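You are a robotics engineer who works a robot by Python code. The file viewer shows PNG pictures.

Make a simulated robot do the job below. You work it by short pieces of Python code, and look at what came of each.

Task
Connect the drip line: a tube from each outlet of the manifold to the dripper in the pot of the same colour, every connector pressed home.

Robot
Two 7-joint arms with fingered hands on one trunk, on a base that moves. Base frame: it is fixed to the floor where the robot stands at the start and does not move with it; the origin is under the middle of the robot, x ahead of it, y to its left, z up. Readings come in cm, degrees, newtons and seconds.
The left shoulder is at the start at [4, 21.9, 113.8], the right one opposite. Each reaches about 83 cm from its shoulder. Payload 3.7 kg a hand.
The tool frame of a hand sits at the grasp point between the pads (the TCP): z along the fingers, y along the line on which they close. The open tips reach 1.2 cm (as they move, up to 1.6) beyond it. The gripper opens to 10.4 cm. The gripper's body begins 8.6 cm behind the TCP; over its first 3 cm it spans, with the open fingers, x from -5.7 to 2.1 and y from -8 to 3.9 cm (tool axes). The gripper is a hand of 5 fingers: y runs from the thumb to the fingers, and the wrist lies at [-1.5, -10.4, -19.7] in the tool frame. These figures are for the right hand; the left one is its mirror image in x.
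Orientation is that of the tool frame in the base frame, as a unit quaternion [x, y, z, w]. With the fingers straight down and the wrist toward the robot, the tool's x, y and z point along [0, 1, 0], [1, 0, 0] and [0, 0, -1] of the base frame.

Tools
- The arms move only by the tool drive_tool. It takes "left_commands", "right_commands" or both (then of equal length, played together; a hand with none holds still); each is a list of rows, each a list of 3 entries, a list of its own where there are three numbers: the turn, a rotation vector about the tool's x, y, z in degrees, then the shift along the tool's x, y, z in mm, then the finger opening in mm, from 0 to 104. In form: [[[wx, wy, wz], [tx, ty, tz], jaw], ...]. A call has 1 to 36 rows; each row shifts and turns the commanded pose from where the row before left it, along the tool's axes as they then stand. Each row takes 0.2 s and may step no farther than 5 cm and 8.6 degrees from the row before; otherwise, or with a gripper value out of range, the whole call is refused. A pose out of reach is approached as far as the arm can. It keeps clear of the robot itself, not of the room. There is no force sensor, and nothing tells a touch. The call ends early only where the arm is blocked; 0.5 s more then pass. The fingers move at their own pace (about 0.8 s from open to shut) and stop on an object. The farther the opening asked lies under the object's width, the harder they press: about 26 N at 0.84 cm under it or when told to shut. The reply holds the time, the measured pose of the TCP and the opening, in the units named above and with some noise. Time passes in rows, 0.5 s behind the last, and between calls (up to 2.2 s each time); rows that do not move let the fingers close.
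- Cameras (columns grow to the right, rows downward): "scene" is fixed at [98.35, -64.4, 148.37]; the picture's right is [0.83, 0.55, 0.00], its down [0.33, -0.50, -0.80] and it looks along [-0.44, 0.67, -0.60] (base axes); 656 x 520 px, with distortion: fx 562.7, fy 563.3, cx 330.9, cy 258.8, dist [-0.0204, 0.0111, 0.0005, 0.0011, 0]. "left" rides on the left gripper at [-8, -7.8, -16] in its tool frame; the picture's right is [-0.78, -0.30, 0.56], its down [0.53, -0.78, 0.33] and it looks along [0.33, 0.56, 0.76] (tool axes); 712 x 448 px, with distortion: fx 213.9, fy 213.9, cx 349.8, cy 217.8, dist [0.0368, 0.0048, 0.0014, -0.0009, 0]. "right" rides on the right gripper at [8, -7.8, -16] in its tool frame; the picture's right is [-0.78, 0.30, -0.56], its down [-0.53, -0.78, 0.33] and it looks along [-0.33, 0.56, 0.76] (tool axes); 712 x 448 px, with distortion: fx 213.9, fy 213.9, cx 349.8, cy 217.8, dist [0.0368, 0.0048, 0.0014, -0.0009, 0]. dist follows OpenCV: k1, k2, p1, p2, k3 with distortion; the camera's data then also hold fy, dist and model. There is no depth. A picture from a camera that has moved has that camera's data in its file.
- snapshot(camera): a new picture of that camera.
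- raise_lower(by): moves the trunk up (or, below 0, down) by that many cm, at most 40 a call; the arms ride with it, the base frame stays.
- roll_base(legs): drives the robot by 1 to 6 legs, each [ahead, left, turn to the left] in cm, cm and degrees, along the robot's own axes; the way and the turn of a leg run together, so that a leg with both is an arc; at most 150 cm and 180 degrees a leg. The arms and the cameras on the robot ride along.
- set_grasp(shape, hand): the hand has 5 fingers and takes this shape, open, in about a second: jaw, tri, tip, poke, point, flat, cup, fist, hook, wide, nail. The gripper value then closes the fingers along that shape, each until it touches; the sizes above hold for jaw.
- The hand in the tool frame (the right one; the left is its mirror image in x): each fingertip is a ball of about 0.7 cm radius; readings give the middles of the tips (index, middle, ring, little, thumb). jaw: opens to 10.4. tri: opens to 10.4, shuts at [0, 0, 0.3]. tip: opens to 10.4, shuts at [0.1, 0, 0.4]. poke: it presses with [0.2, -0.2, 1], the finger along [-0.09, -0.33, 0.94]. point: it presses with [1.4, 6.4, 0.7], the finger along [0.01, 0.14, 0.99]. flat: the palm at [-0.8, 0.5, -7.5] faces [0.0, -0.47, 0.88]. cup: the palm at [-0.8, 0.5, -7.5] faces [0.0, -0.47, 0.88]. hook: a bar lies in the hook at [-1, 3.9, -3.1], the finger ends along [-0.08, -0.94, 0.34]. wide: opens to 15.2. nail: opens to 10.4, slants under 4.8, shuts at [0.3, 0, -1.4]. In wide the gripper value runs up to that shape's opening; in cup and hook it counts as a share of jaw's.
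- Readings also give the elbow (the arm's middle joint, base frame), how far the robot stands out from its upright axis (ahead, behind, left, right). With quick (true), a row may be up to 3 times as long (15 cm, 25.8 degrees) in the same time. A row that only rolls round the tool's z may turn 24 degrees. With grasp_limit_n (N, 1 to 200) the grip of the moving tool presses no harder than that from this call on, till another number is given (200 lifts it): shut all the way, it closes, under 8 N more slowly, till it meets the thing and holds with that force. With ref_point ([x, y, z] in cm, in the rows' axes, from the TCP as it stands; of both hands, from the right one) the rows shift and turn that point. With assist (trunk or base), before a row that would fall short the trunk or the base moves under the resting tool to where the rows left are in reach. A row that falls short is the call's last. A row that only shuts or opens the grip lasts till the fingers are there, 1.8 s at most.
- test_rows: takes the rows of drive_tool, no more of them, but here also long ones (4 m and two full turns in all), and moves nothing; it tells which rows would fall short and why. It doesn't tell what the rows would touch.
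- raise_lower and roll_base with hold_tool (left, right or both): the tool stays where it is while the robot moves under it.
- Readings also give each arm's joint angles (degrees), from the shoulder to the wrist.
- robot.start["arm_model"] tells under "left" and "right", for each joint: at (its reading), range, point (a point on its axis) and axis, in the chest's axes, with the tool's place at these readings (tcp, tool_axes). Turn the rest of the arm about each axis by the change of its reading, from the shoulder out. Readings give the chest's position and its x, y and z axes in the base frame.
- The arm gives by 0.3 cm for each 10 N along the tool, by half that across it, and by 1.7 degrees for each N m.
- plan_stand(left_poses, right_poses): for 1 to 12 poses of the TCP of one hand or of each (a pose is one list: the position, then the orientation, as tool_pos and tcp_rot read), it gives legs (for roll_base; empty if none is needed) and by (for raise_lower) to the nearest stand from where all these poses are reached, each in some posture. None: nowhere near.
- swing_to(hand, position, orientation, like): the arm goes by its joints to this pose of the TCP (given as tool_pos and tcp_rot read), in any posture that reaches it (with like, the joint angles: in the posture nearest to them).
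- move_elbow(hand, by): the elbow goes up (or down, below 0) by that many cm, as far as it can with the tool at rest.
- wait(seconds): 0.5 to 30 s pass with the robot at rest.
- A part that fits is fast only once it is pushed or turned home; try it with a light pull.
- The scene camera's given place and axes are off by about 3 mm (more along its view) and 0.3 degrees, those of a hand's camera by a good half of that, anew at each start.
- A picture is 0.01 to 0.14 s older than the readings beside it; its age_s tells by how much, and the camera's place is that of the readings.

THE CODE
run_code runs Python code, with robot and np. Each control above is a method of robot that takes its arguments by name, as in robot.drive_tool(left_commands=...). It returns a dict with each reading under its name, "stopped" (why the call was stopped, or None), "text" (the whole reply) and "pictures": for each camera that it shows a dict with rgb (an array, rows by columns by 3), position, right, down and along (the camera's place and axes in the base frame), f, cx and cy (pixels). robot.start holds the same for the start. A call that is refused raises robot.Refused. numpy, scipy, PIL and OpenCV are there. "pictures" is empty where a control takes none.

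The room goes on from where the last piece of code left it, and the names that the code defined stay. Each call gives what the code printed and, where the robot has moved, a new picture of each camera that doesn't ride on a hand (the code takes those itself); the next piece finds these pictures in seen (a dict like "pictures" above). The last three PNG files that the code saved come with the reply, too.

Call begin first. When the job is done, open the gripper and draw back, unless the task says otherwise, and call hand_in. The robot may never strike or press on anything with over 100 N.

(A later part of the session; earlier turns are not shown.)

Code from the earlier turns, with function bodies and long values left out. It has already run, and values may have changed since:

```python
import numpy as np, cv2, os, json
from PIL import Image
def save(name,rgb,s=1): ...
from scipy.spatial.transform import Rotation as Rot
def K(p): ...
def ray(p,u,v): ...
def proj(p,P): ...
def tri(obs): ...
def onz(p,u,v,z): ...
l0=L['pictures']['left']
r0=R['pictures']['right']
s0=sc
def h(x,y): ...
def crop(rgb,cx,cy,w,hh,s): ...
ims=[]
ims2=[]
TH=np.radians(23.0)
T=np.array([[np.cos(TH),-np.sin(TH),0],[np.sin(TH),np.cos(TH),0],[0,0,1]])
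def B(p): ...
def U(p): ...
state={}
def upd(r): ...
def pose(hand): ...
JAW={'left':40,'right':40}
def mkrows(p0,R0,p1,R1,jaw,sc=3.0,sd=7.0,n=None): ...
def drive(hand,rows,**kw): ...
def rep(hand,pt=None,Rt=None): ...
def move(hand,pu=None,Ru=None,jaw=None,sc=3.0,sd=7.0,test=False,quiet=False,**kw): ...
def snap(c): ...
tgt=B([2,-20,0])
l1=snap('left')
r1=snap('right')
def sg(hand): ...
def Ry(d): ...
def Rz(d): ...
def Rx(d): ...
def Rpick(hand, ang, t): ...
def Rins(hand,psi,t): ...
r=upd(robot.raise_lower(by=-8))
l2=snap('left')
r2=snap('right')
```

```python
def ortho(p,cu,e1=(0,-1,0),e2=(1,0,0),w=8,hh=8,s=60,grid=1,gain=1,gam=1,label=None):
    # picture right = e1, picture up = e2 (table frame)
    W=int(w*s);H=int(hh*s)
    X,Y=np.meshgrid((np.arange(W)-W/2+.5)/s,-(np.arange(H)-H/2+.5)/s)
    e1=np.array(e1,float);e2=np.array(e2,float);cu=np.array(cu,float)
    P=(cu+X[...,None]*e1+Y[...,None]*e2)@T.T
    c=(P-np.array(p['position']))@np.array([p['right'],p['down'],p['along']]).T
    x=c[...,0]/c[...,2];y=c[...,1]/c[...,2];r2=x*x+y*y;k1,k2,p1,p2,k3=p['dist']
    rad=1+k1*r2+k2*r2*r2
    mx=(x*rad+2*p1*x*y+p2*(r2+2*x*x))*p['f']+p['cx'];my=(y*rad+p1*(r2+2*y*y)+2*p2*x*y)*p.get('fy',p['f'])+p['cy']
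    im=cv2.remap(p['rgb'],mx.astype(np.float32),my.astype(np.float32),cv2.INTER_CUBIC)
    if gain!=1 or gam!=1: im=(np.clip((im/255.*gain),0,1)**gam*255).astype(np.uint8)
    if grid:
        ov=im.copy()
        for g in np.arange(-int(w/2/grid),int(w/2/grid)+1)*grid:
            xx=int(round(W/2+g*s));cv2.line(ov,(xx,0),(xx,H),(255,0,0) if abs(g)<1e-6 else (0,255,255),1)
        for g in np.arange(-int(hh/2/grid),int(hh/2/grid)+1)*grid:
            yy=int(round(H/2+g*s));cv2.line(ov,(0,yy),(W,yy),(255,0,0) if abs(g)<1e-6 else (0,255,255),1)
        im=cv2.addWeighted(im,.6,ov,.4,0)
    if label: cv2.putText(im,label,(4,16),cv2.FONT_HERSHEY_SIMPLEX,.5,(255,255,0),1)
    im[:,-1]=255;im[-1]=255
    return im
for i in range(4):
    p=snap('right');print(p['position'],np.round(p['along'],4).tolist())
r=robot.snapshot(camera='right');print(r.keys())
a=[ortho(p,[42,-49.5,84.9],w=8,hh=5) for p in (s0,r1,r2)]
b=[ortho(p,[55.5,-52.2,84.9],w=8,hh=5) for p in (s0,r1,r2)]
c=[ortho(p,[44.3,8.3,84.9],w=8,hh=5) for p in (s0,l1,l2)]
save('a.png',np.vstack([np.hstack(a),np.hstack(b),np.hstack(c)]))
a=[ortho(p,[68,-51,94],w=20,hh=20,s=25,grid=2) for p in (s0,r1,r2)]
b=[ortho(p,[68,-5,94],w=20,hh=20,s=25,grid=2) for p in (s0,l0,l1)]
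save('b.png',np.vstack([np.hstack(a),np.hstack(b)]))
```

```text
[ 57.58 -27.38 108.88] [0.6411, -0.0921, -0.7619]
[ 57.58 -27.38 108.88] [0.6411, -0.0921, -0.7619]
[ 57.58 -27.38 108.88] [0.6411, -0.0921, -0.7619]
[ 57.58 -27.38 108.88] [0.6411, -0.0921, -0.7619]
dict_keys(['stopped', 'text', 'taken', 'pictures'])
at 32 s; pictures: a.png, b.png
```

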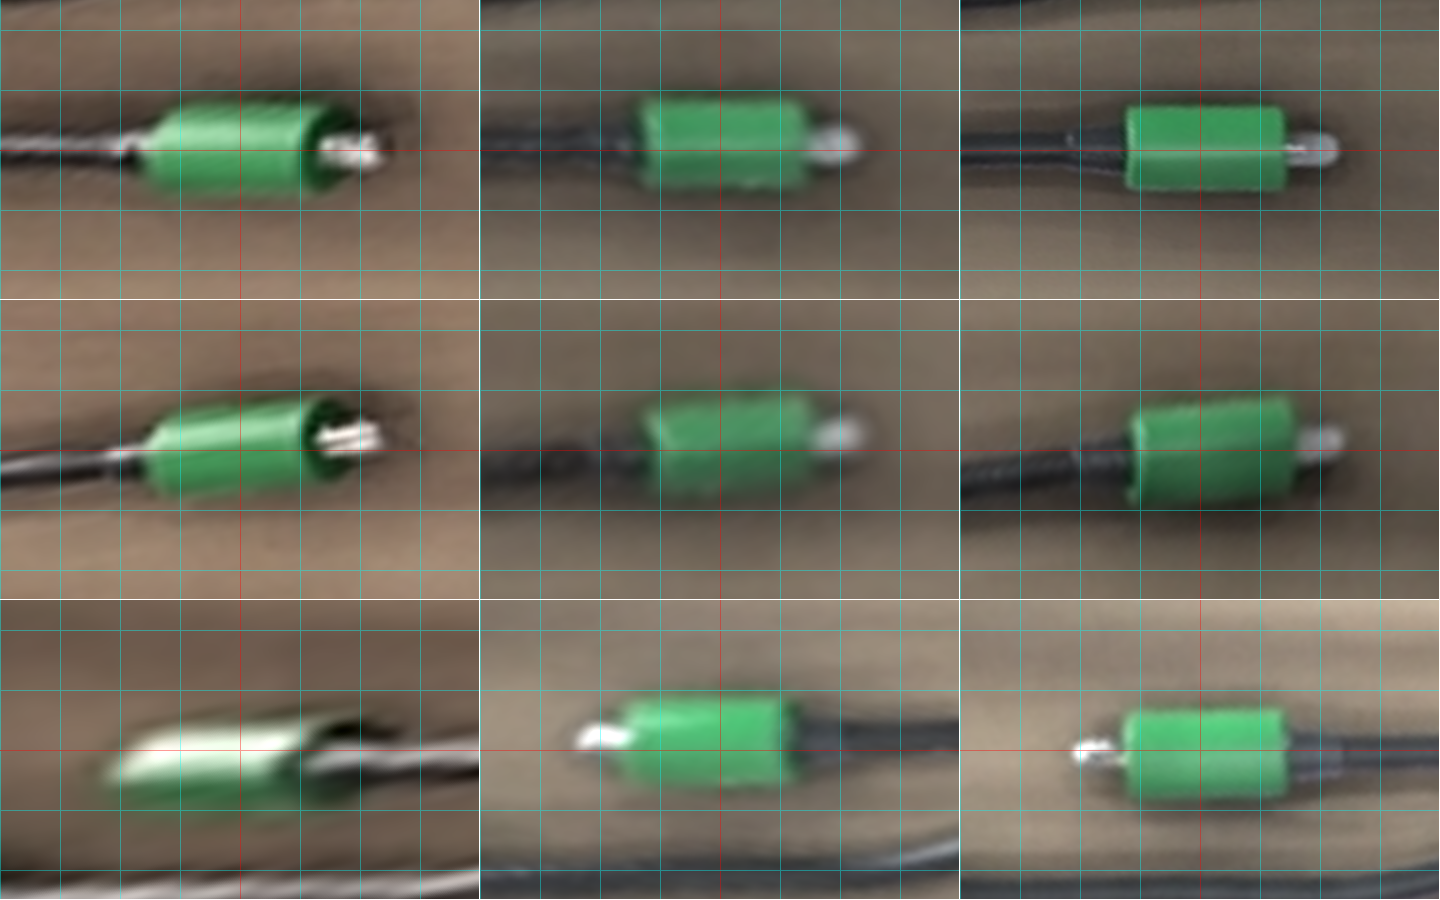

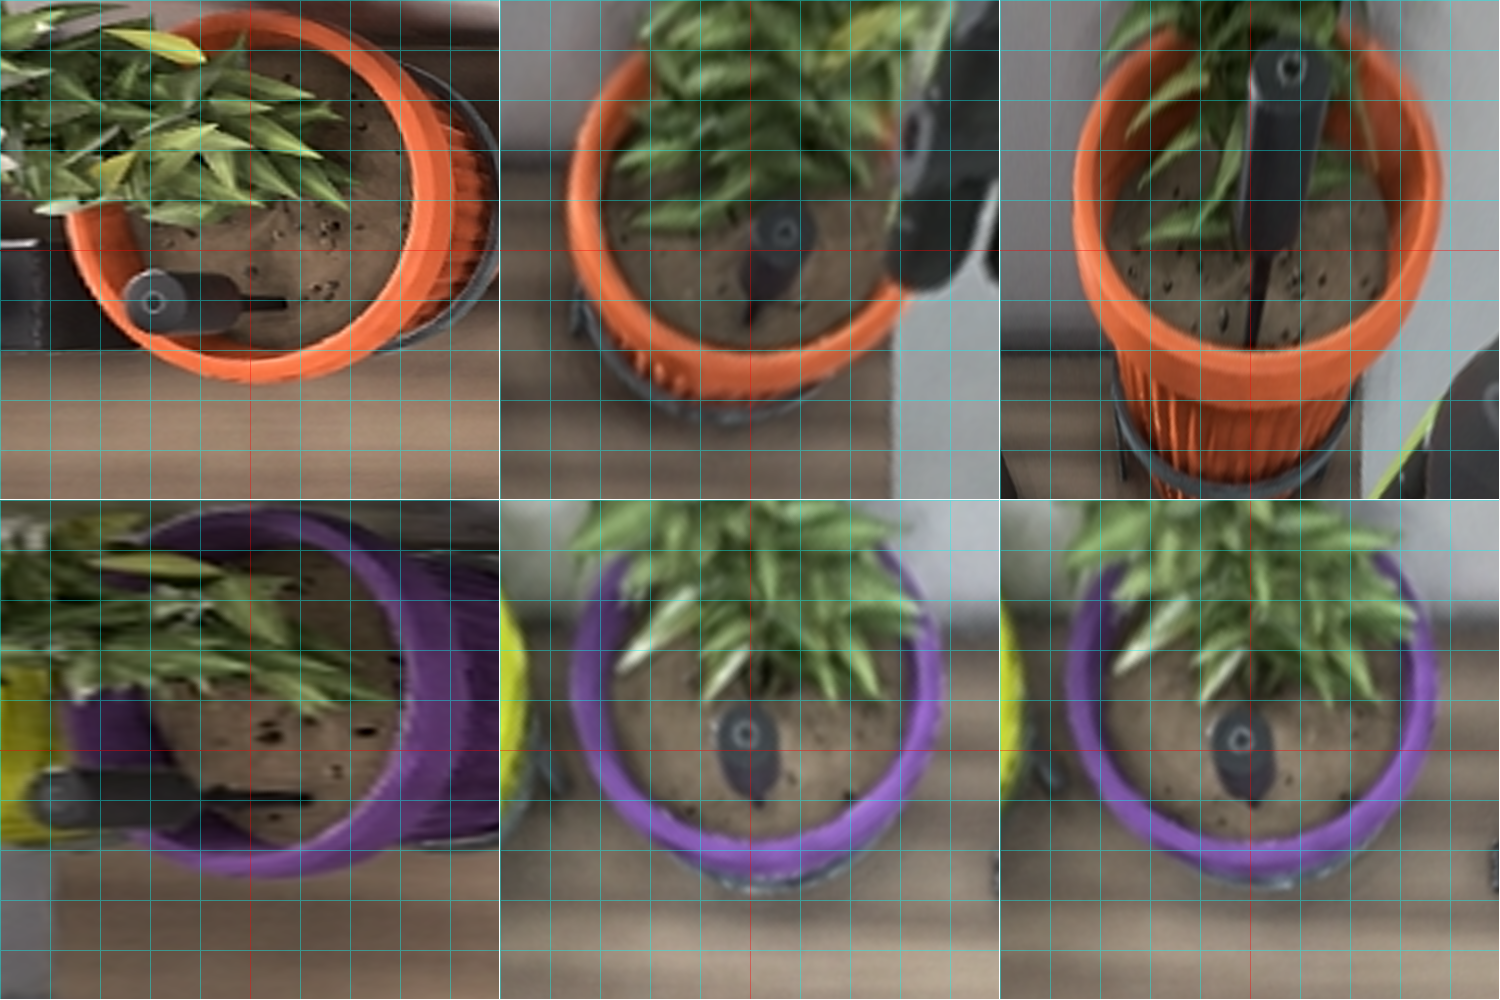

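```python
move('right',[48,-48,104],None)
move('left',[46,6,104],None)
move('right',[54,-36,104],Rins('right',0,12),test=True)
move('left',[54,-8,106],Rins('left',0,12),test=True)
```

```text
right U=[ 48.23 -48.07 104.06] w=3.89 q=[83.1, 57.9, -43.1, 112.8, 72.3, -105.1, 43.7] elb=[ 24.26 -67.79 105.28] err=[ 0.23 -0.07  0.06] [0. 0. 0.]
left U=[ 46.03   6.01 103.95] w=3.97 q=[87.4, 57.7, -47.7, 117.7, 75.4, -105.2, 50.0] elb=[ 24.06  28.1  106.25] err=[ 0.03  0.01 -0.05] [0. 0. 0.]
right hand would fall short: row 15, 16, 17 (row 15: joint 6, 7 at its end (1 is at the shoulder); short by 0.8 cm and 7.0 degrees; another posture of the arm reaches the last pose; with assist the robot looks for a place from which the rows are in reach)
right fingertips at the last pose, as now bent (base frame): [[65.3, -14.5, 104.7], [65.0, -14.6, 103.0], [58.0, -13.9, 102.7], [57.1, -14.2, 101.7], [62.9, -9.5, 103.9]]
left hand would fall short: row 14, 15, 16, 17 (row 14: joint 6, 7 at its end (1 is at the shoulder); short by 0.6 cm and 4.0 degrees; another posture of the arm reaches the last pose; with assist the robot looks for a place from which the rows are in reach)
left fingertips at the last pose, as now bent (base frame): [[52.3, 16.4, 106.7], [52.0, 16.3, 105.1], [47.7, 10.7, 104.7], [46.9, 10.3, 103.8], [54.2, 11.2, 106.0]]
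at 36 s; pictures: scene
```

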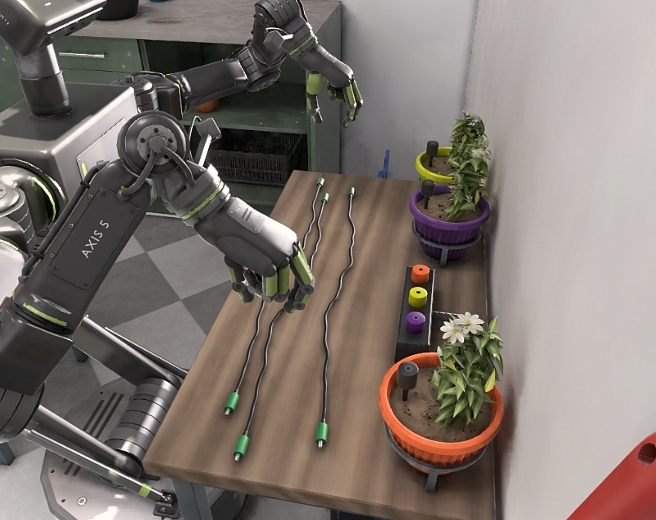

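```python
from scipy.optimize import least_squares
AM=robot.start['arm_model']
def fkc(hand,q):
    m=AM[hand];Rm=np.eye(3);t=np.zeros(3);pts=[]
    for i in range(7):
        p=np.array(m['point'][i]);a=np.array(m['axis'][i]);a=a/np.linalg.norm(a)
        pts.append(Rm@p+t)
        Ri=Rot.from_rotvec(a*np.radians(q[i]-m['at'][i])).as_matrix()
        t=t+Rm@(p-Ri@p);Rm=Rm@Ri
    return Rm@np.array(m['tcp'])+t,Rm@np.array(m['tool_axes']).T,pts
def chest():
    return U(state['chest position']),T.T@np.array(state['chest axes']).T
def fk(hand,q,ch=None):
    c,Rc=ch or chest();p,Rm,pts=fkc(hand,q)
    return c+Rc@p,Rc@Rm,[c+Rc@x for x in pts]
def ik(hand,pu,Ru,q0,ch=None,wmid=0.002,wq=0.002):
    rg=np.array(AM[hand]['range']);q0=np.clip(np.array(q0,float),rg[:,0]+.1,rg[:,1]-.1)
    def f(q):
        p,Rm,_=fk(hand,q,ch)
        return np.r_[p-pu,Rot.from_matrix(Rm@Ru.T).as_rotvec()*20,wq*(q-q0),wmid*100*((q-rg.mean(1))/(rg[:,1]-rg[:,0])*2)**3]
    s=least_squares(f,q0,bounds=(rg[:,0],rg[:,1]))
    return s.x,np.linalg.norm(s.fun[:6])
def path(hand,wps,q0,ch=None,n=8,verbose=True):
    q=np.array(q0,float);p0,R0,_=fk(hand,q,ch);rg=np.array(AM[hand]['range'])
    for p1,R1 in wps:
        p1=np.array(p1,float);rv=Rot.from_matrix(R0.T@R1).as_rotvec();mm=999;me=0
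        for i in range(1,n+1):
            q,e=ik(hand,p0+(p1-p0)*i/n,R0@Rot.from_rotvec(rv*i/n).as_matrix(),q,ch)
            mm=min(mm,np.min(np.minimum(q-rg[:,0],rg[:,1]-q)));me=max(me,e)
        p0,R0=p1,R1
        if verbose: print(p1,'q',np.round(q),'margin %.0f err %.2f'%(mm,me),'elb',np.round(fk(hand,q,ch)[2][3]))
    return q
print(chest())
for hd in('left','right'): print(fk(hd,state[hd+'_joint angles'])[0],U(pose(hd)[0]))
qr=state['right_joint angles']
for cs in(-20,-10,0):
  for psi in(0,20):
    print(cs,psi)
    ch=(np.array([2.5,cs,106]),np.eye(3))
    q,_=ik('right',np.array([55.5,-52,85.]),Rpick('right',-87,12),[65,74,-47,112,70,-80,34],ch)
    path('right',[([55.5,-52,85],Rpick('right',-87,12)),([55.5,-48,96],Rpick('right',-87,12)),([62,-30,98],Rins('right',psi,12)),([66,-28,92.5],Rins('right',psi,12))],q,ch)
```

```text
(array([  2.29, -19.93, 105.8 ]), array([[ 1.  , -0.01,  0.  ],
       [ 0.01,  1.  ,  0.  ],
       [-0.  , -0.  ,  1.  ]]))
[ 45.8    6.15 104.26] [ 46.03   6.01 103.95]
[ 48.04 -48.08 104.36] [ 48.21 -48.1  103.99]
-20 0
[ 55.5 -52.   85. ] q [ 77.  62. -76. 107.  52. -73.  41.] margin 37 err 0.00 elb [ 23. -69. 103.]
[ 55.5 -48.   96. ] q [101.  56. -86. 106.  65. -82.  43.] margin 33 err 0.00 elb [ 25. -67. 110.]
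[ 62. -30.  98.] q [ 39.  -7. -37.  99. -57. -95. 132.] margin 9 err 0.00 elb [ 27. -37.  83.]
[ 66.  -28.   92.5] q [ 39.  -8. -39.  83. -58. -89. 144.] margin 15 err 0.00 elb [ 27. -36.  83.]
-20 20
[ 55.5 -52.   85. ] q [ 77.  62. -76. 107.  52. -73.  41.] margin 37 err 0.00 elb [ 23. -69. 103.]
[ 55.5 -48.   96. ] q [101.  56. -86. 106.  65. -82.  43.] margin 33 err 0.00 elb [ 25. -67. 110.]
[ 62. -30.  98.] q [ 36.   7. -37. 112. -34. -85. 127.] margin 23 err 0.00 elb [ 26. -45.  82.]
[ 66.  -28.   92.5] q [ 32.   1. -34.  99. -42. -71. 132.] margin 24 err 0.00 elb [ 25. -41.  80.]
-10 0
[ 55.5 -52.   85. ] q [ 67.  70. -64.  99.  58. -66.  24.] margin 45 err 0.00 elb [ 18. -61. 102.]
[ 55.5 -48.   96. ] q [ 92.  66. -75. 100.  66. -79.  26.] margin 36 err 0.00 elb [ 21. -60. 107.]
[ 62. -30.  98.] q [ 34.   3. -27. 109. -49. -89. 125.] margin 20 err 0.00 elb [ 25. -33.  81.]
[ 66.  -28.   92.5] q [ 32.  -1. -26.  95. -54. -79. 135.] margin 22 err 0.00 elb [ 25. -31.  80.]
-10 20
[ 55.5 -52.   85. ] q [ 67.  70. -64.  99.  58. -66.  24.] margin 45 err 0.00 elb [ 18. -61. 102.]
[ 55.5 -48.   96. ] q [ 92.  66. -75. 100.  66. -79.  26.] margin 36 err 0.00 elb [ 21. -60. 107.]
[ 62. -30.  98.] q [ 32.  20. -26. 119. -22. -78. 124.] margin 22 err 0.00 elb [ 24. -42.  81.]
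[ 66.  -28.   92.5] q [ 26.   7. -19. 106. -32. -63. 121.] margin 27 err 0.00 elb [ 22. -35.  79.]
0 0
[ 55.5 -52.   85. ] q [ 61.  74. -55.  85.  67. -60.   4.] margin 55 err 0.00 elb [ 16. -52. 102.]
[ 55.5 -48.   96. ] q [ 83.  72. -64.  88.  70. -76.   8.] margin 39 err 0.00 elb [ 18. -51. 106.]
[ 62. -30.  98.] q [ 31.  16. -17. 114. -36. -83. 124.] margin 24 err 0.00 elb [ 24. -30.  81.]
[ 66.  -28.   92.5] q [ 28.   5. -13. 101. -46. -69. 127.] margin 28 err 0.00 elb [ 23. -24.  79.]
0 20
[ 55.5 -52.   85. ] q [ 61.  74. -55.  85.  67. -60.   4.] margin 55 err 0.00 elb [ 16. -52. 102.]
[ 55.5 -48.   96. ] q [ 83.  72. -64.  88.  70. -76.   8.] margin 39 err 0.00 elb [ 18. -51. 106.]
[ 62. -30.  98.] q [ 27.  34. -14. 119.  -7. -69. 125.] margin 25 err 0.00 elb [ 20. -39.  83.]
[ 66.  -28.   92.5] q [ 23.  12.  -4. 107. -17. -55. 109.] margin 27 err 0.00 elb [ 20. -28.  78.]
at 36 s; pictures: none, as the robot has not moved
```

```python
for cz in (116,122):
 for cs in(-15,-5):
  for psi in(0,15):
    print(cz,cs,psi)
    ch=(np.array([2.5,cs,cz]),np.eye(3))
    q,_=ik('right',np.array([55.5,-52,85.]),Rpick('right',-87,12),[65,74,-47,112,70,-80,34],ch)
    path('right',[([55.5,-52,85],Rpick('right',-87,12)),([55.5,-48,96],Rpick('right',-87,12)),([62,-30,98],Rins('right',psi,12)),([66,-28,92.5],Rins('right',psi,12))],q,ch)
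```

```text
116 -15 0
[ 55.5 -52.   85. ] q [ 52.  63. -62. 100.  42. -61.  35.] margin 44 err 0.00 elb [ 19. -64. 107.]
[ 55.5 -48.   96. ] q [ 74.  62. -70. 106.  52. -75.  38.] margin 38 err 0.00 elb [ 22. -64. 112.]
[ 62. -30.  98.] q [ 24.  -2. -32.  98. -61. -81. 141.] margin 21 err 0.00 elb [ 21. -35.  88.]
[ 66.  -28.   92.5] q [ 28.  -4. -33.  80. -63. -76. 154.] margin 18 err 0.00 elb [ 23. -34.  89.]
116 -15 15
[ 55.5 -52.   85. ] q [ 52.  63. -62. 100.  42. -61.  35.] margin 44 err 0.00 elb [ 19. -64. 107.]
[ 55.5 -48.   96. ] q [ 74.  62. -70. 106.  52. -75.  38.] margin 38 err 0.00 elb [ 22. -64. 112.]
[ 62. -30.  98.] q [ 19.   5. -28. 108. -46. -68. 133.] margin 25 err 0.00 elb [ 19. -39.  87.]
[ 66.  -28.   92.5] q [ 21.   1. -28.  91. -54. -59. 143.] margin 24 err 0.00 elb [ 20. -37.  87.]
116 -5 0
[ 55.5 -52.   85. ] q [ 47.  69. -55.  89.  54. -51.  18.] margin 55 err 0.00 elb [ 16. -56. 108.]
[ 55.5 -48.   96. ] q [ 63.  70. -57.  98.  58. -68.  20.] margin 46 err 0.00 elb [ 18. -56. 112.]
[ 62. -30.  98.] q [ 19.   5. -18. 106. -52. -71. 134.] margin 27 err 0.00 elb [ 18. -29.  87.]
[ 66.  -28.   92.5] q [ 22.   2. -19.  89. -59. -64. 146.] margin 25 err 0.00 elb [ 20. -27.  87.]
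116 -5 15
[ 55.5 -52.   85. ] q [ 47.  69. -55.  89.  54. -51.  18.] margin 55 err 0.00 elb [ 16. -56. 108.]
[ 55.5 -48.   96. ] q [ 63.  70. -57.  98.  58. -68.  20.] margin 46 err 0.00 elb [ 18. -56. 112.]
[ 62. -30.  98.] q [ 14.  11. -12. 112. -34. -57. 123.] margin 27 err 0.00 elb [ 16. -32.  86.]
[ 66.  -28.   92.5] q [ 16.   4. -12.  96. -44. -47. 131.] margin 27 err 0.00 elb [ 17. -29.  86.]
122 -15 0
[ 55.5 -52.   85. ] q [ 43.  59. -58.  94.  35. -56.  36.] margin 50 err 0.00 elb [ 19. -63. 110.]
[ 55.5 -48.   96. ] q [ 60.  61. -64. 105.  44. -71.  38.] margin 39 err 0.00 elb [ 22. -64. 114.]
[ 62. -30.  98.] q [ 20.  -2. -31.  91. -65. -76. 150.] margin 21 err 0.00 elb [ 19. -35.  93.]
[ 66.  -28.   92.5] q [ 26.  -4. -34.  71. -67. -72. 164.] margin 8 err 0.00 elb [ 22. -33.  95.]
122 -15 15
[ 55.5 -52.   85. ] q [ 43.  59. -58.  94.  35. -56.  36.] margin 50 err 0.00 elb [ 19. -63. 110.]
[ 55.5 -48.   96. ] q [ 60.  61. -64. 105.  44. -71.  38.] margin 39 err 0.00 elb [ 22. -64. 114.]
[ 62. -30.  98.] q [ 13.   3. -25. 101. -54. -58. 140.] margin 26 err 0.00 elb [ 15. -38.  92.]
[ 66.  -28.   92.5] q [ 19.  -0. -27.  82. -62. -52. 154.] margin 18 err 0.00 elb [ 18. -36.  93.]
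122 -5 0
[ 55.5 -52.   85. ] q [ 40.  65. -54.  83.  49. -45.  19.] margin 61 err 0.00 elb [ 17. -55. 111.]
[ 55.5 -48.   96. ] q [ 52.  68. -53.  97.  52. -62.  22.] margin 47 err 0.00 elb [ 17. -56. 115.]
[ 62. -30.  98.] q [ 14.   3. -16.  99. -59. -63. 142.] margin 26 err 0.00 elb [ 16. -28.  92.]
[ 66.  -28.   92.5] q [ 19.   1. -19.  80. -66. -59. 157.] margin 15 err 0.00 elb [ 19. -27.  93.]
122 -5 15
[ 55.5 -52.   85. ] q [ 40.  65. -54.  83.  49. -45.  19.] margin 61 err 0.00 elb [ 17. -55. 111.]
[ 55.5 -48.   96. ] q [ 52.  68. -53.  97.  52. -62.  22.] margin 47 err 0.00 elb [ 17. -56. 115.]
[ 62. -30.  98.] q [  8.   5.  -7. 105. -41. -45. 126.] margin 28 err 0.00 elb [ 13. -29.  91.]
[ 66.  -28.   92.5] q [ 13.   1.  -8.  88. -55. -37. 140.] margin 24 err 0.00 elb [ 16. -27.  92.]
at 36 s; pictures: none, as the robot has not moved
```

```python
upd(robot.raise_lower(by=12))
upd(robot.roll_base(legs=[[0,8,0]]))
print(chest())
move('right',[54,-48,104],Rpick('right',-90,12))
r=move('right',[62,-32,104],Rins('right',10,12),test=True)
```

```text
(array([  2.32, -11.75, 117.85]), array([[ 1.  , -0.01,  0.  ],
       [ 0.01,  1.  ,  0.  ],
       [-0.  , -0.  ,  1.  ]]))
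right U=[ 54.01 -48.14 104.19] w=3.89 q=[68.5, 64.0, -50.9, 107.4, 55.8, -87.3, 30.8] elb=[ 20.88 -61.52 113.49] err=[ 0.01 -0.14  0.19] [ 0.18  0.16 -0.05]
every row is in reach
right fingertips at the last pose, as now bent (base frame): [[71.4, -7.3, 104.5], [71.1, -7.5, 102.9], [64.1, -7.9, 102.5], [63.3, -8.4, 101.5], [68.2, -2.8, 103.7]]
at 42 s; pictures: scene
```

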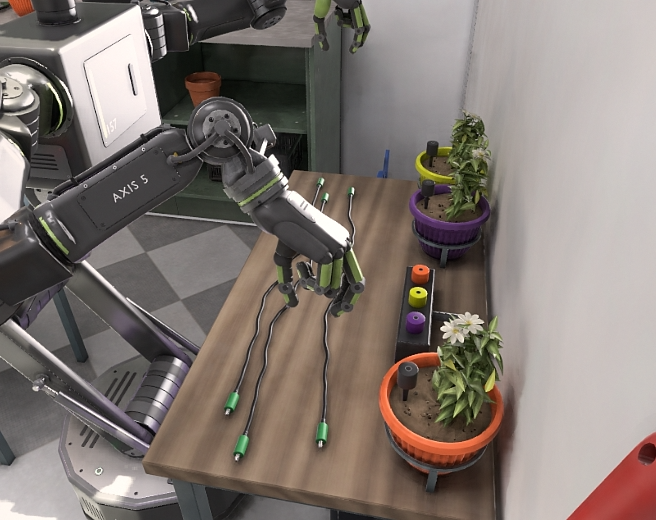

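```python
r=move('right',[62,-32,104],Rins('right',10,12),jaw=14)
r=move('right',[62,-30,99],Rins('right',10,12),jaw=14)
l3=snap('left');r3=snap('right')
save('l.png',l3['rgb'],2); save('r.png',r3['rgb'],2)
rep('left')
```

```text
right U=[ 61.86 -31.96 103.82] w=1.24 q=[37.8, 29.0, -47.4, 112.6, -29.8, -89.6, 149.5] elb=[ 24.65 -47.68  96.17] err=[-0.14  0.04 -0.18] [-0.46 -0.43 -0.01]
right U=[ 61.97 -30.08  99.27] w=1.24 q=[34.8, 26.0, -50.7, 107.5, -34.4, -87.7, 154.7] elb=[ 23.68 -46.08  94.62] err=[-0.03 -0.08  0.27] [0.34 0.15 0.02]
left U=[ 46.07  14.23 116.  ] w=3.97 q=[87.2, 57.8, -47.4, 117.8, 75.3, -105.3, 49.9] elb=[ 23.97  36.2  118.21]
at 47 s; pictures: scene, l.png, r.png
```

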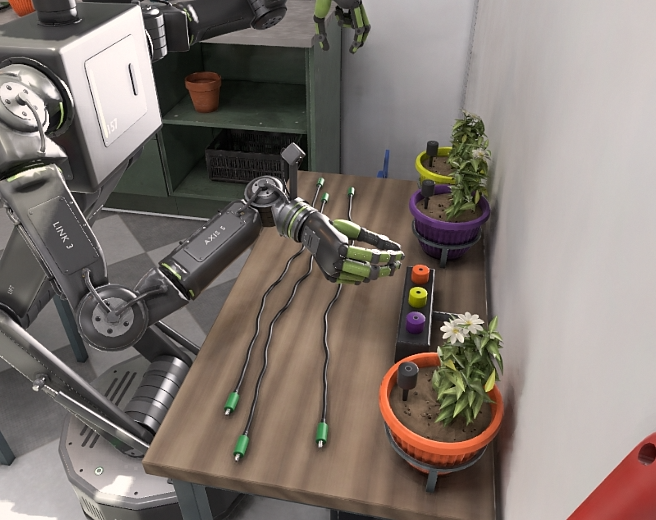

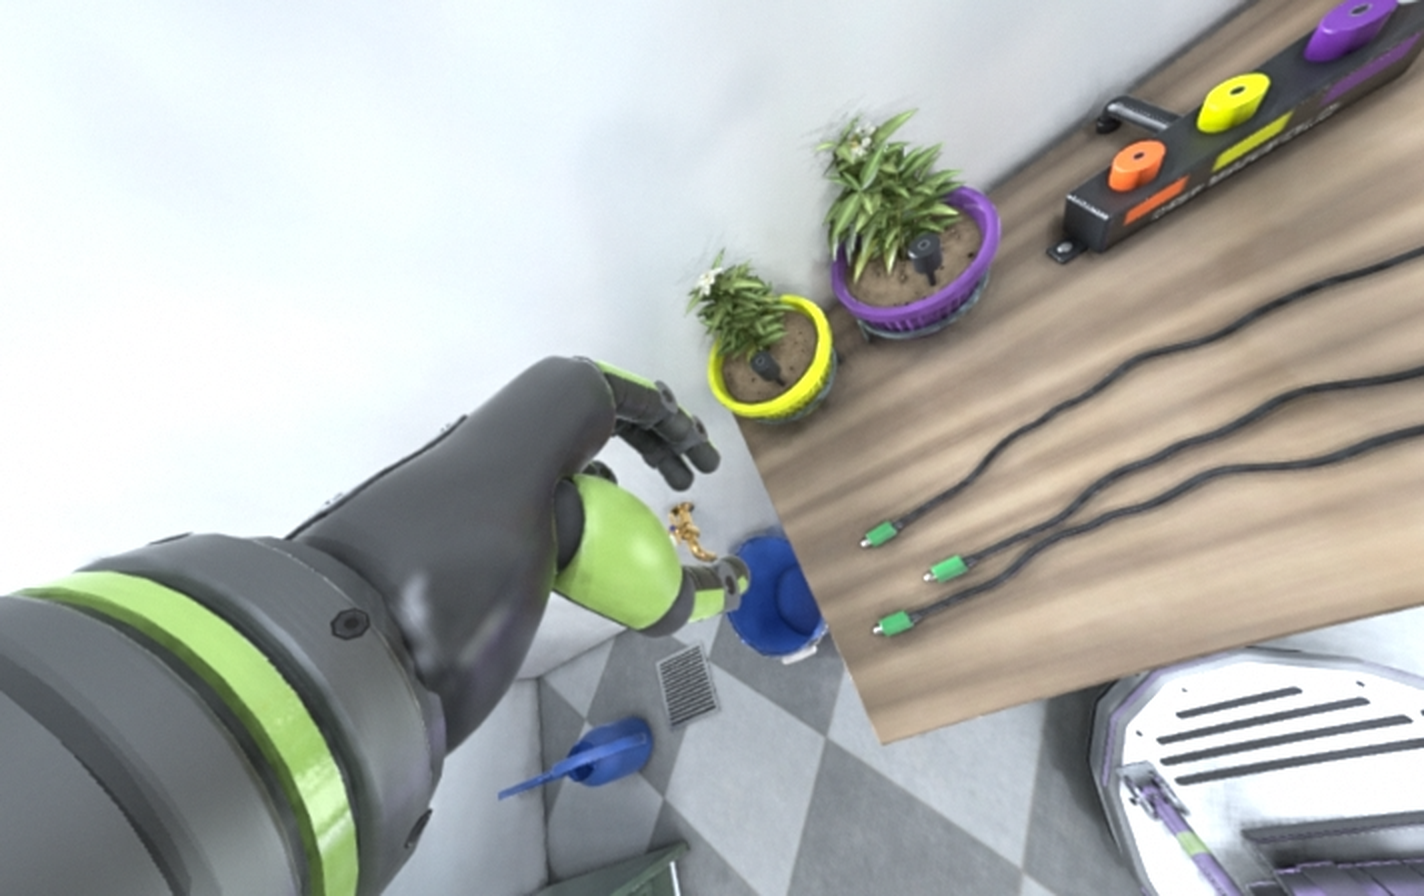

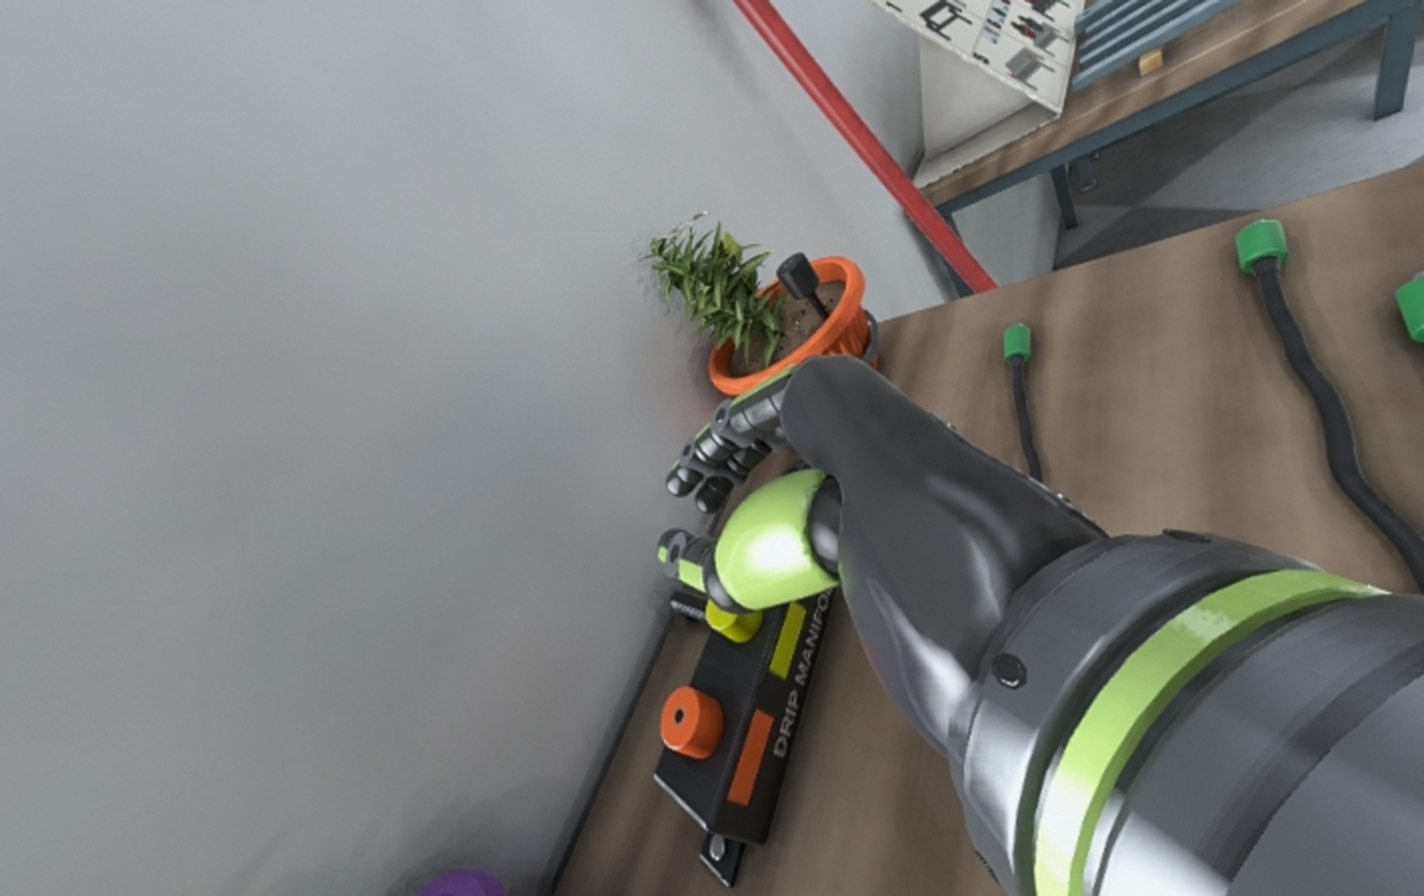

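```python
views=[]
def addview(c,p=None):
    p=p or snap(c);p=dict(p);p['cam']=c;views.append(p);return p
for c,p in [('scene',s0),('left',l0),('right',r0),('left',l1),('right',r1),('left',l2),('right',r2),('left',l3),('right',r3)]: addview(c,p)
move('right',[60,-41,101],Rins('right',5,15));addview('right')
move('right',[58,-41,104],Rins('right',30,35));addview('right')
move('right',[58,-40,101],Rpick('right',-80,30));addview('right')
move('right',[58,-38,97],Rpick('right',-90,0));addview('right')
move('right',[54,-44,102],Rpick('right',-120,0));addview('right')
move('right',[54,-56,103],Rpick('right',-90,0));addview('right')
SOCK={'mo':[66.3,-22.2,91.0],'my':[66.3,-28.15,91.0],'mp':[66.3,-34.1,91.0],'do':[65.8,-51.0,98.2],'dp':[66.05,-5.4,98.3],'dy':[66,11,98.3]}
print(U(tri([(l1,*h(690,533)),(l3,*h(762,360)),(l2,*h(583,183)),(s0,*h(865,284))])[0]))
rows=[]
for k in ['mo','my','mp','do']:
    rows.append(np.hstack([ortho(p,SOCK[k],w=4,hh=4,s=50,label=str(i)) for i,p in enumerate(views) if i in (0,6,9,10,11,12,13,14)]))
save('a.png',np.vstack(rows))
```

```text
right U=[ 60.14 -40.93 100.72] w=1.24 q=[30.7, 40.5, -41.6, 115.3, -24.5, -87.1, 153.1] elb=[ 20.54 -53.15  97.11] err=[ 0.14  0.07 -0.28] [ 0.21 -0.12  0.05]
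right U=[ 57.72 -41.09 103.95] w=1.24 q=[38.0, 59.5, -34.5, 123.7, 19.2, -76.0, 126.6] elb=[ 18.1  -60.6  105.23] err=[-0.28 -0.09 -0.05] [-0.48  0.   -0.08]
right U=[ 58.18 -39.83 101.28] w=1.24 q=[72.4, 47.2, -64.9, 106.1, 36.4, -92.3, 28.4] elb=[ 28.02 -55.74 111.92] err=[0.18 0.17 0.28] [ 0.34  0.02 -0.1 ]
right U=[ 57.82 -38.1   96.82] w=1.24 q=[61.2, 51.4, -53.5, 102.3, 49.8, -78.6, 42.3] elb=[ 25.47 -57.4  108.98] err=[-0.18 -0.1  -0.18] [-0.32  0.06 -0.16]
right U=[ 54.2  -44.09 101.91] w=1.24 q=[66.8, 56.4, -52.0, 109.3, 47.1, -99.4, 67.8] elb=[ 24.22 -59.07 111.45] err=[ 0.2  -0.09 -0.09] [0.36 0.   0.11]
right U=[ 53.98 -55.88 103.  ] w=1.24 q=[61.3, 73.4, -44.2, 94.6, 72.6, -73.2, 16.9] elb=[ 16.13 -63.61 113.86] err=[-0.02  0.12  0.  ] [0.03 0.16 0.16]
[66.13 11.56 98.5 ]
at 59 s; pictures: scene, a.png
```

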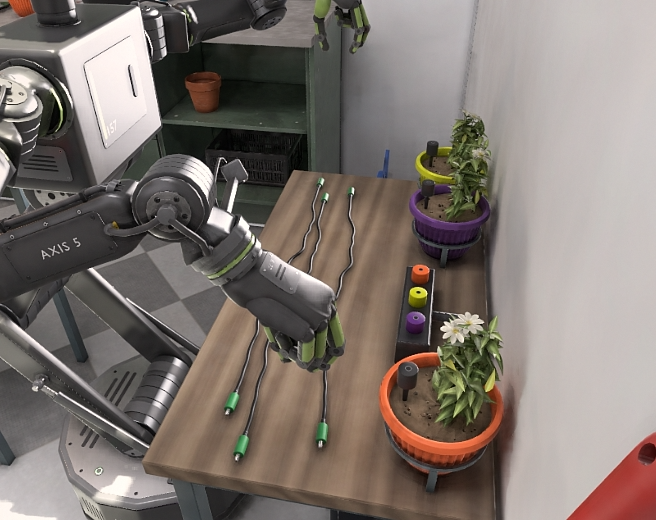

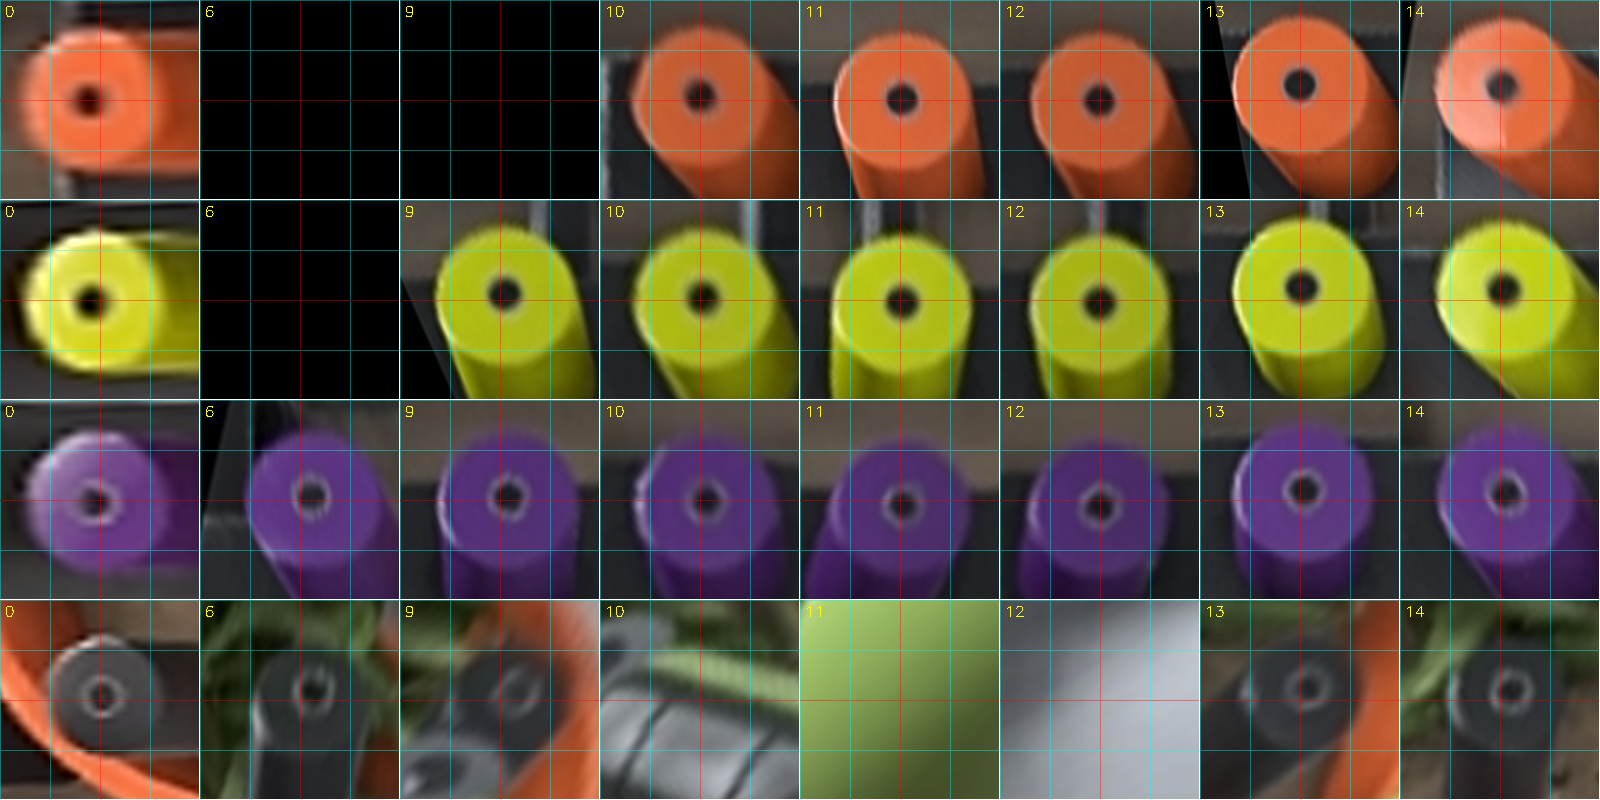

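```python
import time
P=[];Q=[];C=[];CA=[]
for i in range(10):
    t0=time.time();r=upd(robot.wait(seconds=0.5));t1=time.time();p,Rm=pose('right');c=snap('right');t2=time.time()
    Rc=np.array([c['right'],c['down'],c['along']]).T
    print(r['clock'],U(p),np.round(np.degrees(Rot.from_matrix(T.T@Rm@Rpick('right',-90,0).T).as_rotvec()),2),'cam in tool',Rm.T@(c['position']-p),np.round(np.degrees(Rot.from_matrix(Rm.T@Rc).as_rotvec()),2),U(c['position']),round(t1-t0,2),round(t2-t1,2))
```

```text
59.3 [ 53.99 -55.85 103.01] [0.03 0.16 0.16] cam in tool [  7.96  -7.65 -16.06] [-38.58  38.37 143.68] [ 46.36 -47.92 119.1 ] 0.38 0.75
59.8 [ 53.99 -55.85 103.01] [0.03 0.16 0.16] cam in tool [  7.96  -7.65 -16.05] [-38.58  38.38 143.68] [ 46.36 -47.92 119.09] 0.4 0.69
60.3 [ 53.99 -55.85 103.01] [0.03 0.16 0.16] cam in tool [  7.96  -7.65 -16.05] [-38.58  38.37 143.69] [ 46.36 -47.92 119.09] 0.34 0.65
60.9 [ 53.99 -55.85 103.01] [0.03 0.16 0.16] cam in tool [  7.95  -7.65 -16.05] [-38.58  38.37 143.69] [ 46.36 -47.93 119.09] 0.37 0.73
61.4 [ 53.99 -55.85 103.01] [0.03 0.16 0.16] cam in tool [  7.95  -7.65 -16.05] [-38.58  38.36 143.69] [ 46.36 -47.93 119.09] 0.39 0.69
61.9 [ 53.99 -55.85 103.01] [0.03 0.16 0.16] cam in tool [  7.95  -7.65 -16.05] [-38.58  38.36 143.68] [ 46.36 -47.93 119.09] 0.39 0.7
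62.4 [ 53.99 -55.85 103.01] [0.03 0.16 0.16] cam in tool [  7.96  -7.65 -16.05] [-38.58  38.37 143.68] [ 46.36 -47.92 119.09] 0.35 0.67
62.9 [ 53.99 -55.85 103.01] [0.03 0.16 0.16] cam in tool [  7.96  -7.65 -16.05] [-38.58  38.37 143.68] [ 46.36 -47.92 119.09] 0.38 0.63
63.4 [ 53.99 -55.85 103.01] [0.03 0.16 0.16] cam in tool [  7.96  -7.65 -16.05] [-38.58  38.37 143.68] [ 46.36 -47.92 119.09] 0.43 0.7
63.9 [ 53.99 -55.85 103.01] [0.03 0.16 0.16] cam in tool [  7.96  -7.65 -16.05] [-38.58  38.37 143.68] [ 46.36 -47.92 119.09] 0.36 0.67
at 64 s; pictures: scene
```

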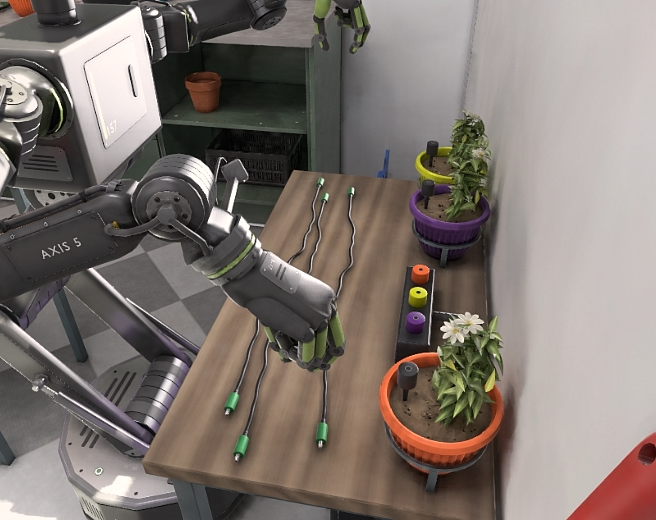

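```python
CMD={}
def sync(hand): CMD[hand]=pose(hand)
sync('left');sync('right')
ERR={'left':[],'right':[]}
def move(hand,pu=None,Ru=None,jaw=None,sc=3.0,sd=7.0,test=False,quiet=False,**kw):
    p0,R0=CMD[hand]
    p1=p0 if pu is None else B(pu); R1=R0 if Ru is None else T@Ru
    if jaw is not None and not test: JAW[hand]=jaw
    rows=mkrows(p0,R0,p1,R1,JAW[hand],sc,sd)
    if test:
        r=robot.test_rows(**{hand+'_commands':rows[:36]});print(r['text'].split('\n')[0]);return r
    r=drive(hand,rows,**kw)
    CMD[hand]=(p1,R1)
    p,Rm=pose(hand);ERR[hand].append(np.r_[p-p1,Rot.from_matrix(Rm@R1.T).as_rotvec()])
    if not quiet: rep(hand,p1,R1)
    if r['stopped'] or 'short' in r['text']:
        print(r['text']);sync(hand);raise RuntimeError('stopped/short')
    return r
def cmdU(hand): return U(CMD[hand][0]),T.T@CMD[hand][1]
def rel(hand,d,**kw): return move(hand,cmdU(hand)[0]+np.array(d,float),None,**kw)
def addview(c,p=None):
    p=p or snap(c);p=dict(p);p['cam']=c
    if c!='scene': p['cmd']=CMD[c];p['meas']=pose(c)
    views.append(p);return p
move('left',[54,14,106],Rpick('left',90,0),jaw=14);addview('left')
move('left',[56,16,106],Rpick('left',110,20));addview('left')
move('left',[56,0,105],Rpick('left',100,10));addview('left')
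move('left',[57,-16,99],Rpick('left',90,0));addview('left')
move('left',[57,-16,100],Rpick('left',80,30));addview('left')
move('left',[55,-12,101],Rpick('left',115,0));addview('left')
SOCK['dy']=[66.1,11.55,98.3]
rows=[]
for k in ['mo','my','mp','dp','dy']:
    rows.append(np.hstack([ortho(p,SOCK[k],w=4,hh=4,s=50,label=str(i)) for i,p in enumerate(views) if i in (3,7,15,16,17,18,19,20)]))
save('a.png',np.vstack(rows))
```

```text
left U=[ 53.96  14.12 105.86] w=1.53 q=[74.5, 54.9, -53.8, 109.3, 61.1, -89.6, 44.7] elb=[ 25.07  35.1  113.46] err=[-0.04  0.12 -0.14] [ 0.16 -0.03 -0.25]
left U=[ 55.95  16.18 106.05] w=1.53 q=[85.2, 42.0, -69.7, 99.7, 45.6, -110.1, 55.2] elb=[ 30.68  30.13 116.81] err=[-0.05  0.18  0.05] [0.05 0.07 0.08]
left U=[ 56.    -0.03 105.07] w=1.53 q=[87.8, 26.6, -73.5, 99.0, 51.0, -105.1, 67.7] elb=[ 34.94  22.64 116.81] err=[-0.   -0.03  0.07] [-0.07  0.16  0.18]
left U=[ 56.82 -15.87  99.22] w=1.53 q=[81.5, 9.0, -76.7, 87.2, 45.1, -90.9, 71.9] elb=[ 37.31  13.39 113.46] err=[-0.18  0.13  0.22] [0.19 0.13 0.  ]
left U=[ 56.92 -15.75 100.13] w=1.53 q=[89.0, -3.5, -88.1, 76.1, 42.9, -100.3, 53.9] elb=[ 37.53   6.24 117.29] err=[-0.08  0.25  0.13] [0.11 0.35 0.04]
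left U=[ 54.9  -11.93 100.97] w=1.53 q=[91.9, 9.9, -85.2, 90.1, 55.1, -102.9, 99.3] elb=[ 37.44  13.63 118.37] err=[-0.1   0.07 -0.03] [-0.16 -0.16  0.16]
at 74 s; pictures: scene, a.png
```

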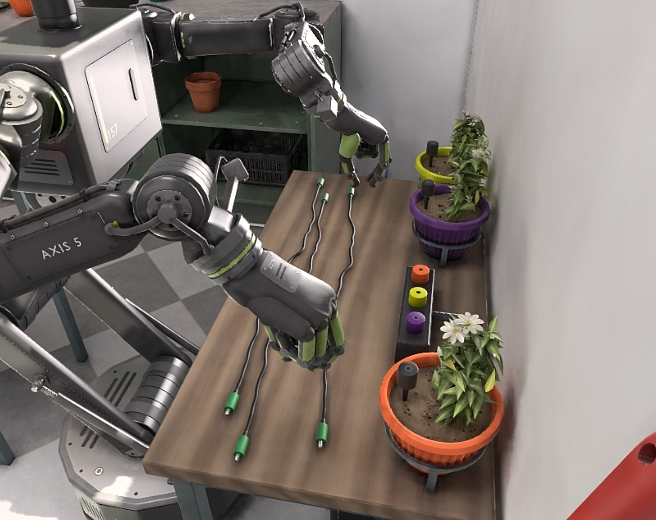

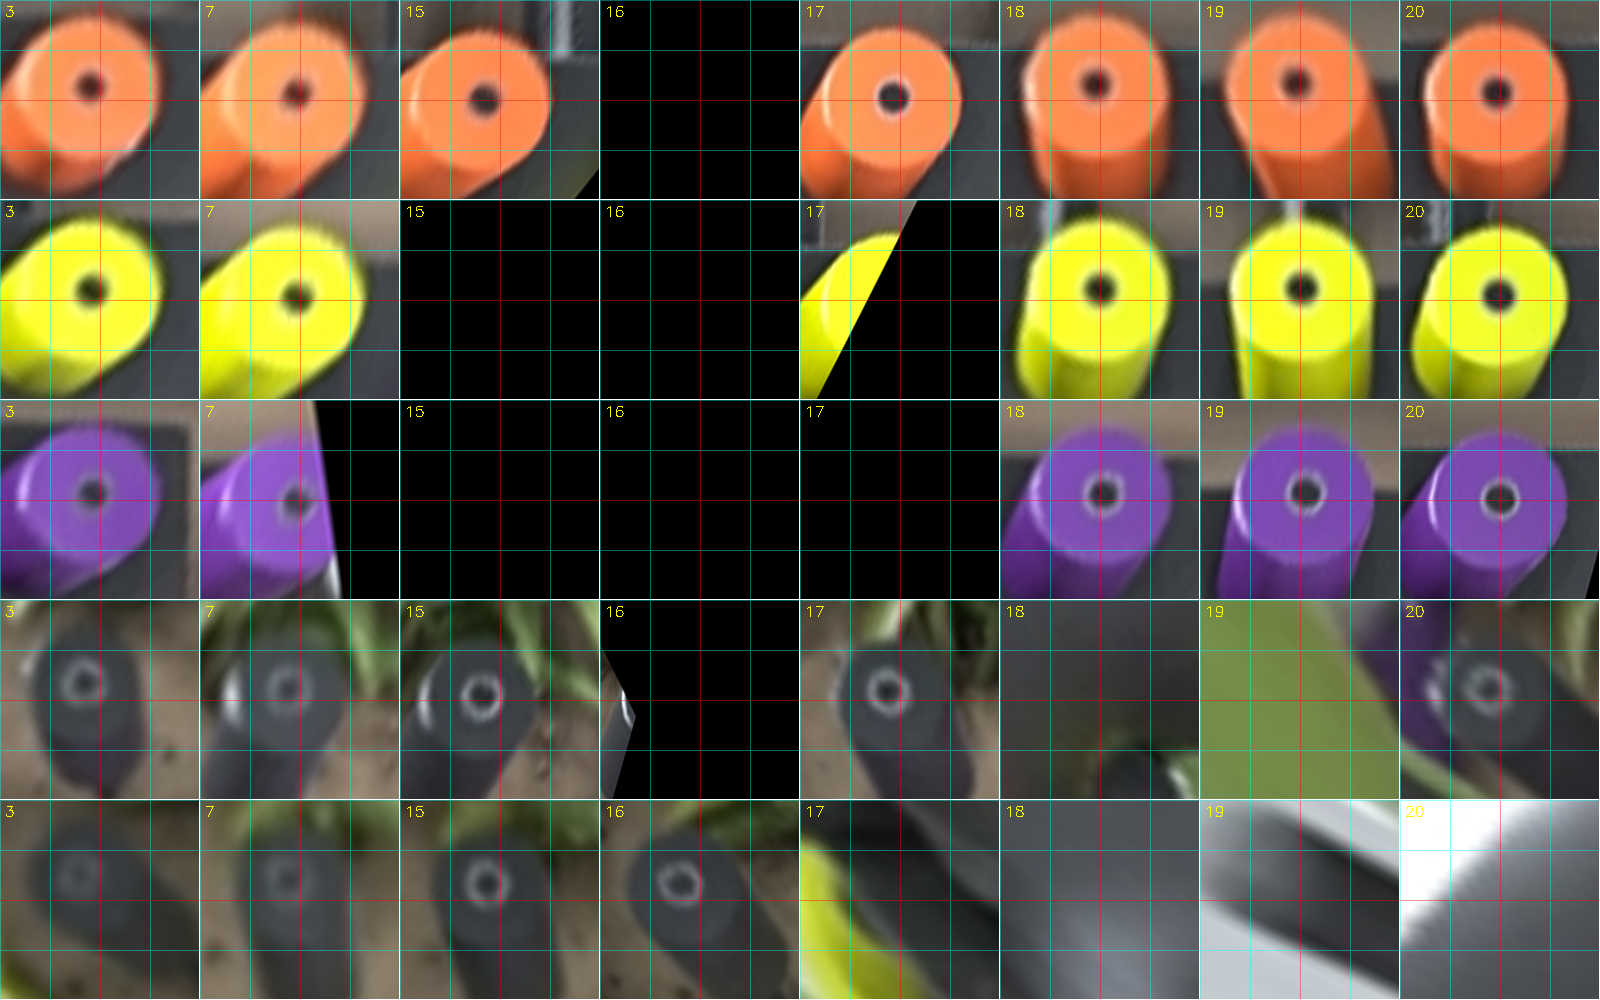

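```python
def dethole(p,c,rng=0.7):
    s=50;im=ortho(p,c,w=3,hh=3,s=s,grid=0).astype(np.float32)
    if (im[:-1,:-1].sum(2)==0).mean()>0.25: return None
    g=im.mean(2) if c[2]>95 else im[...,1]*0.7+im[...,0]*0.15+im[...,2]*0.15
    yy,xx=np.mgrid[-25:26,-25:26]/s;r=np.hypot(xx,yy)
    a=(r<0.24).astype(np.float32);b=((r>0.3)&(r<0.42)).astype(np.float32)
    k=b/b.sum()-a/a.sum()
    f=cv2.GaussianBlur(cv2.filter2D(g,-1,k),(0,0),1.5)
    Y,X=np.mgrid[0:150,0:150];f[np.hypot(X-74.5,Y-74.5)>rng*s]=-1e3
    y,x=np.unravel_index(f.argmax(),f.shape)
    P=np.array(c)+np.array([-(y-74.5)/s,-(x-74.5)/s,0])
    return proj(p,B(P)),float(f.max()),P
OBS=[];tiles=[]
for i,p in enumerate(views):
    for k,c in SOCK.items():
        d=dethole(p,c)
        if d is None: continue
        if d[1]>(7 if k[0]=='d' else 12):
            OBS.append((i,k,d[0]));tiles.append(ortho(p,d[2],w=3,hh=3,s=40,grid=2,label=f'{i} {k} {d[1]:.0f}'))
while len(tiles)%13: tiles.append(tiles[0]*0)
save('a.png',np.vstack([np.hstack(tiles[i:i+13]) for i in range(0,len(tiles),13)]))
```

```text
at 74 s; pictures: a.png
```

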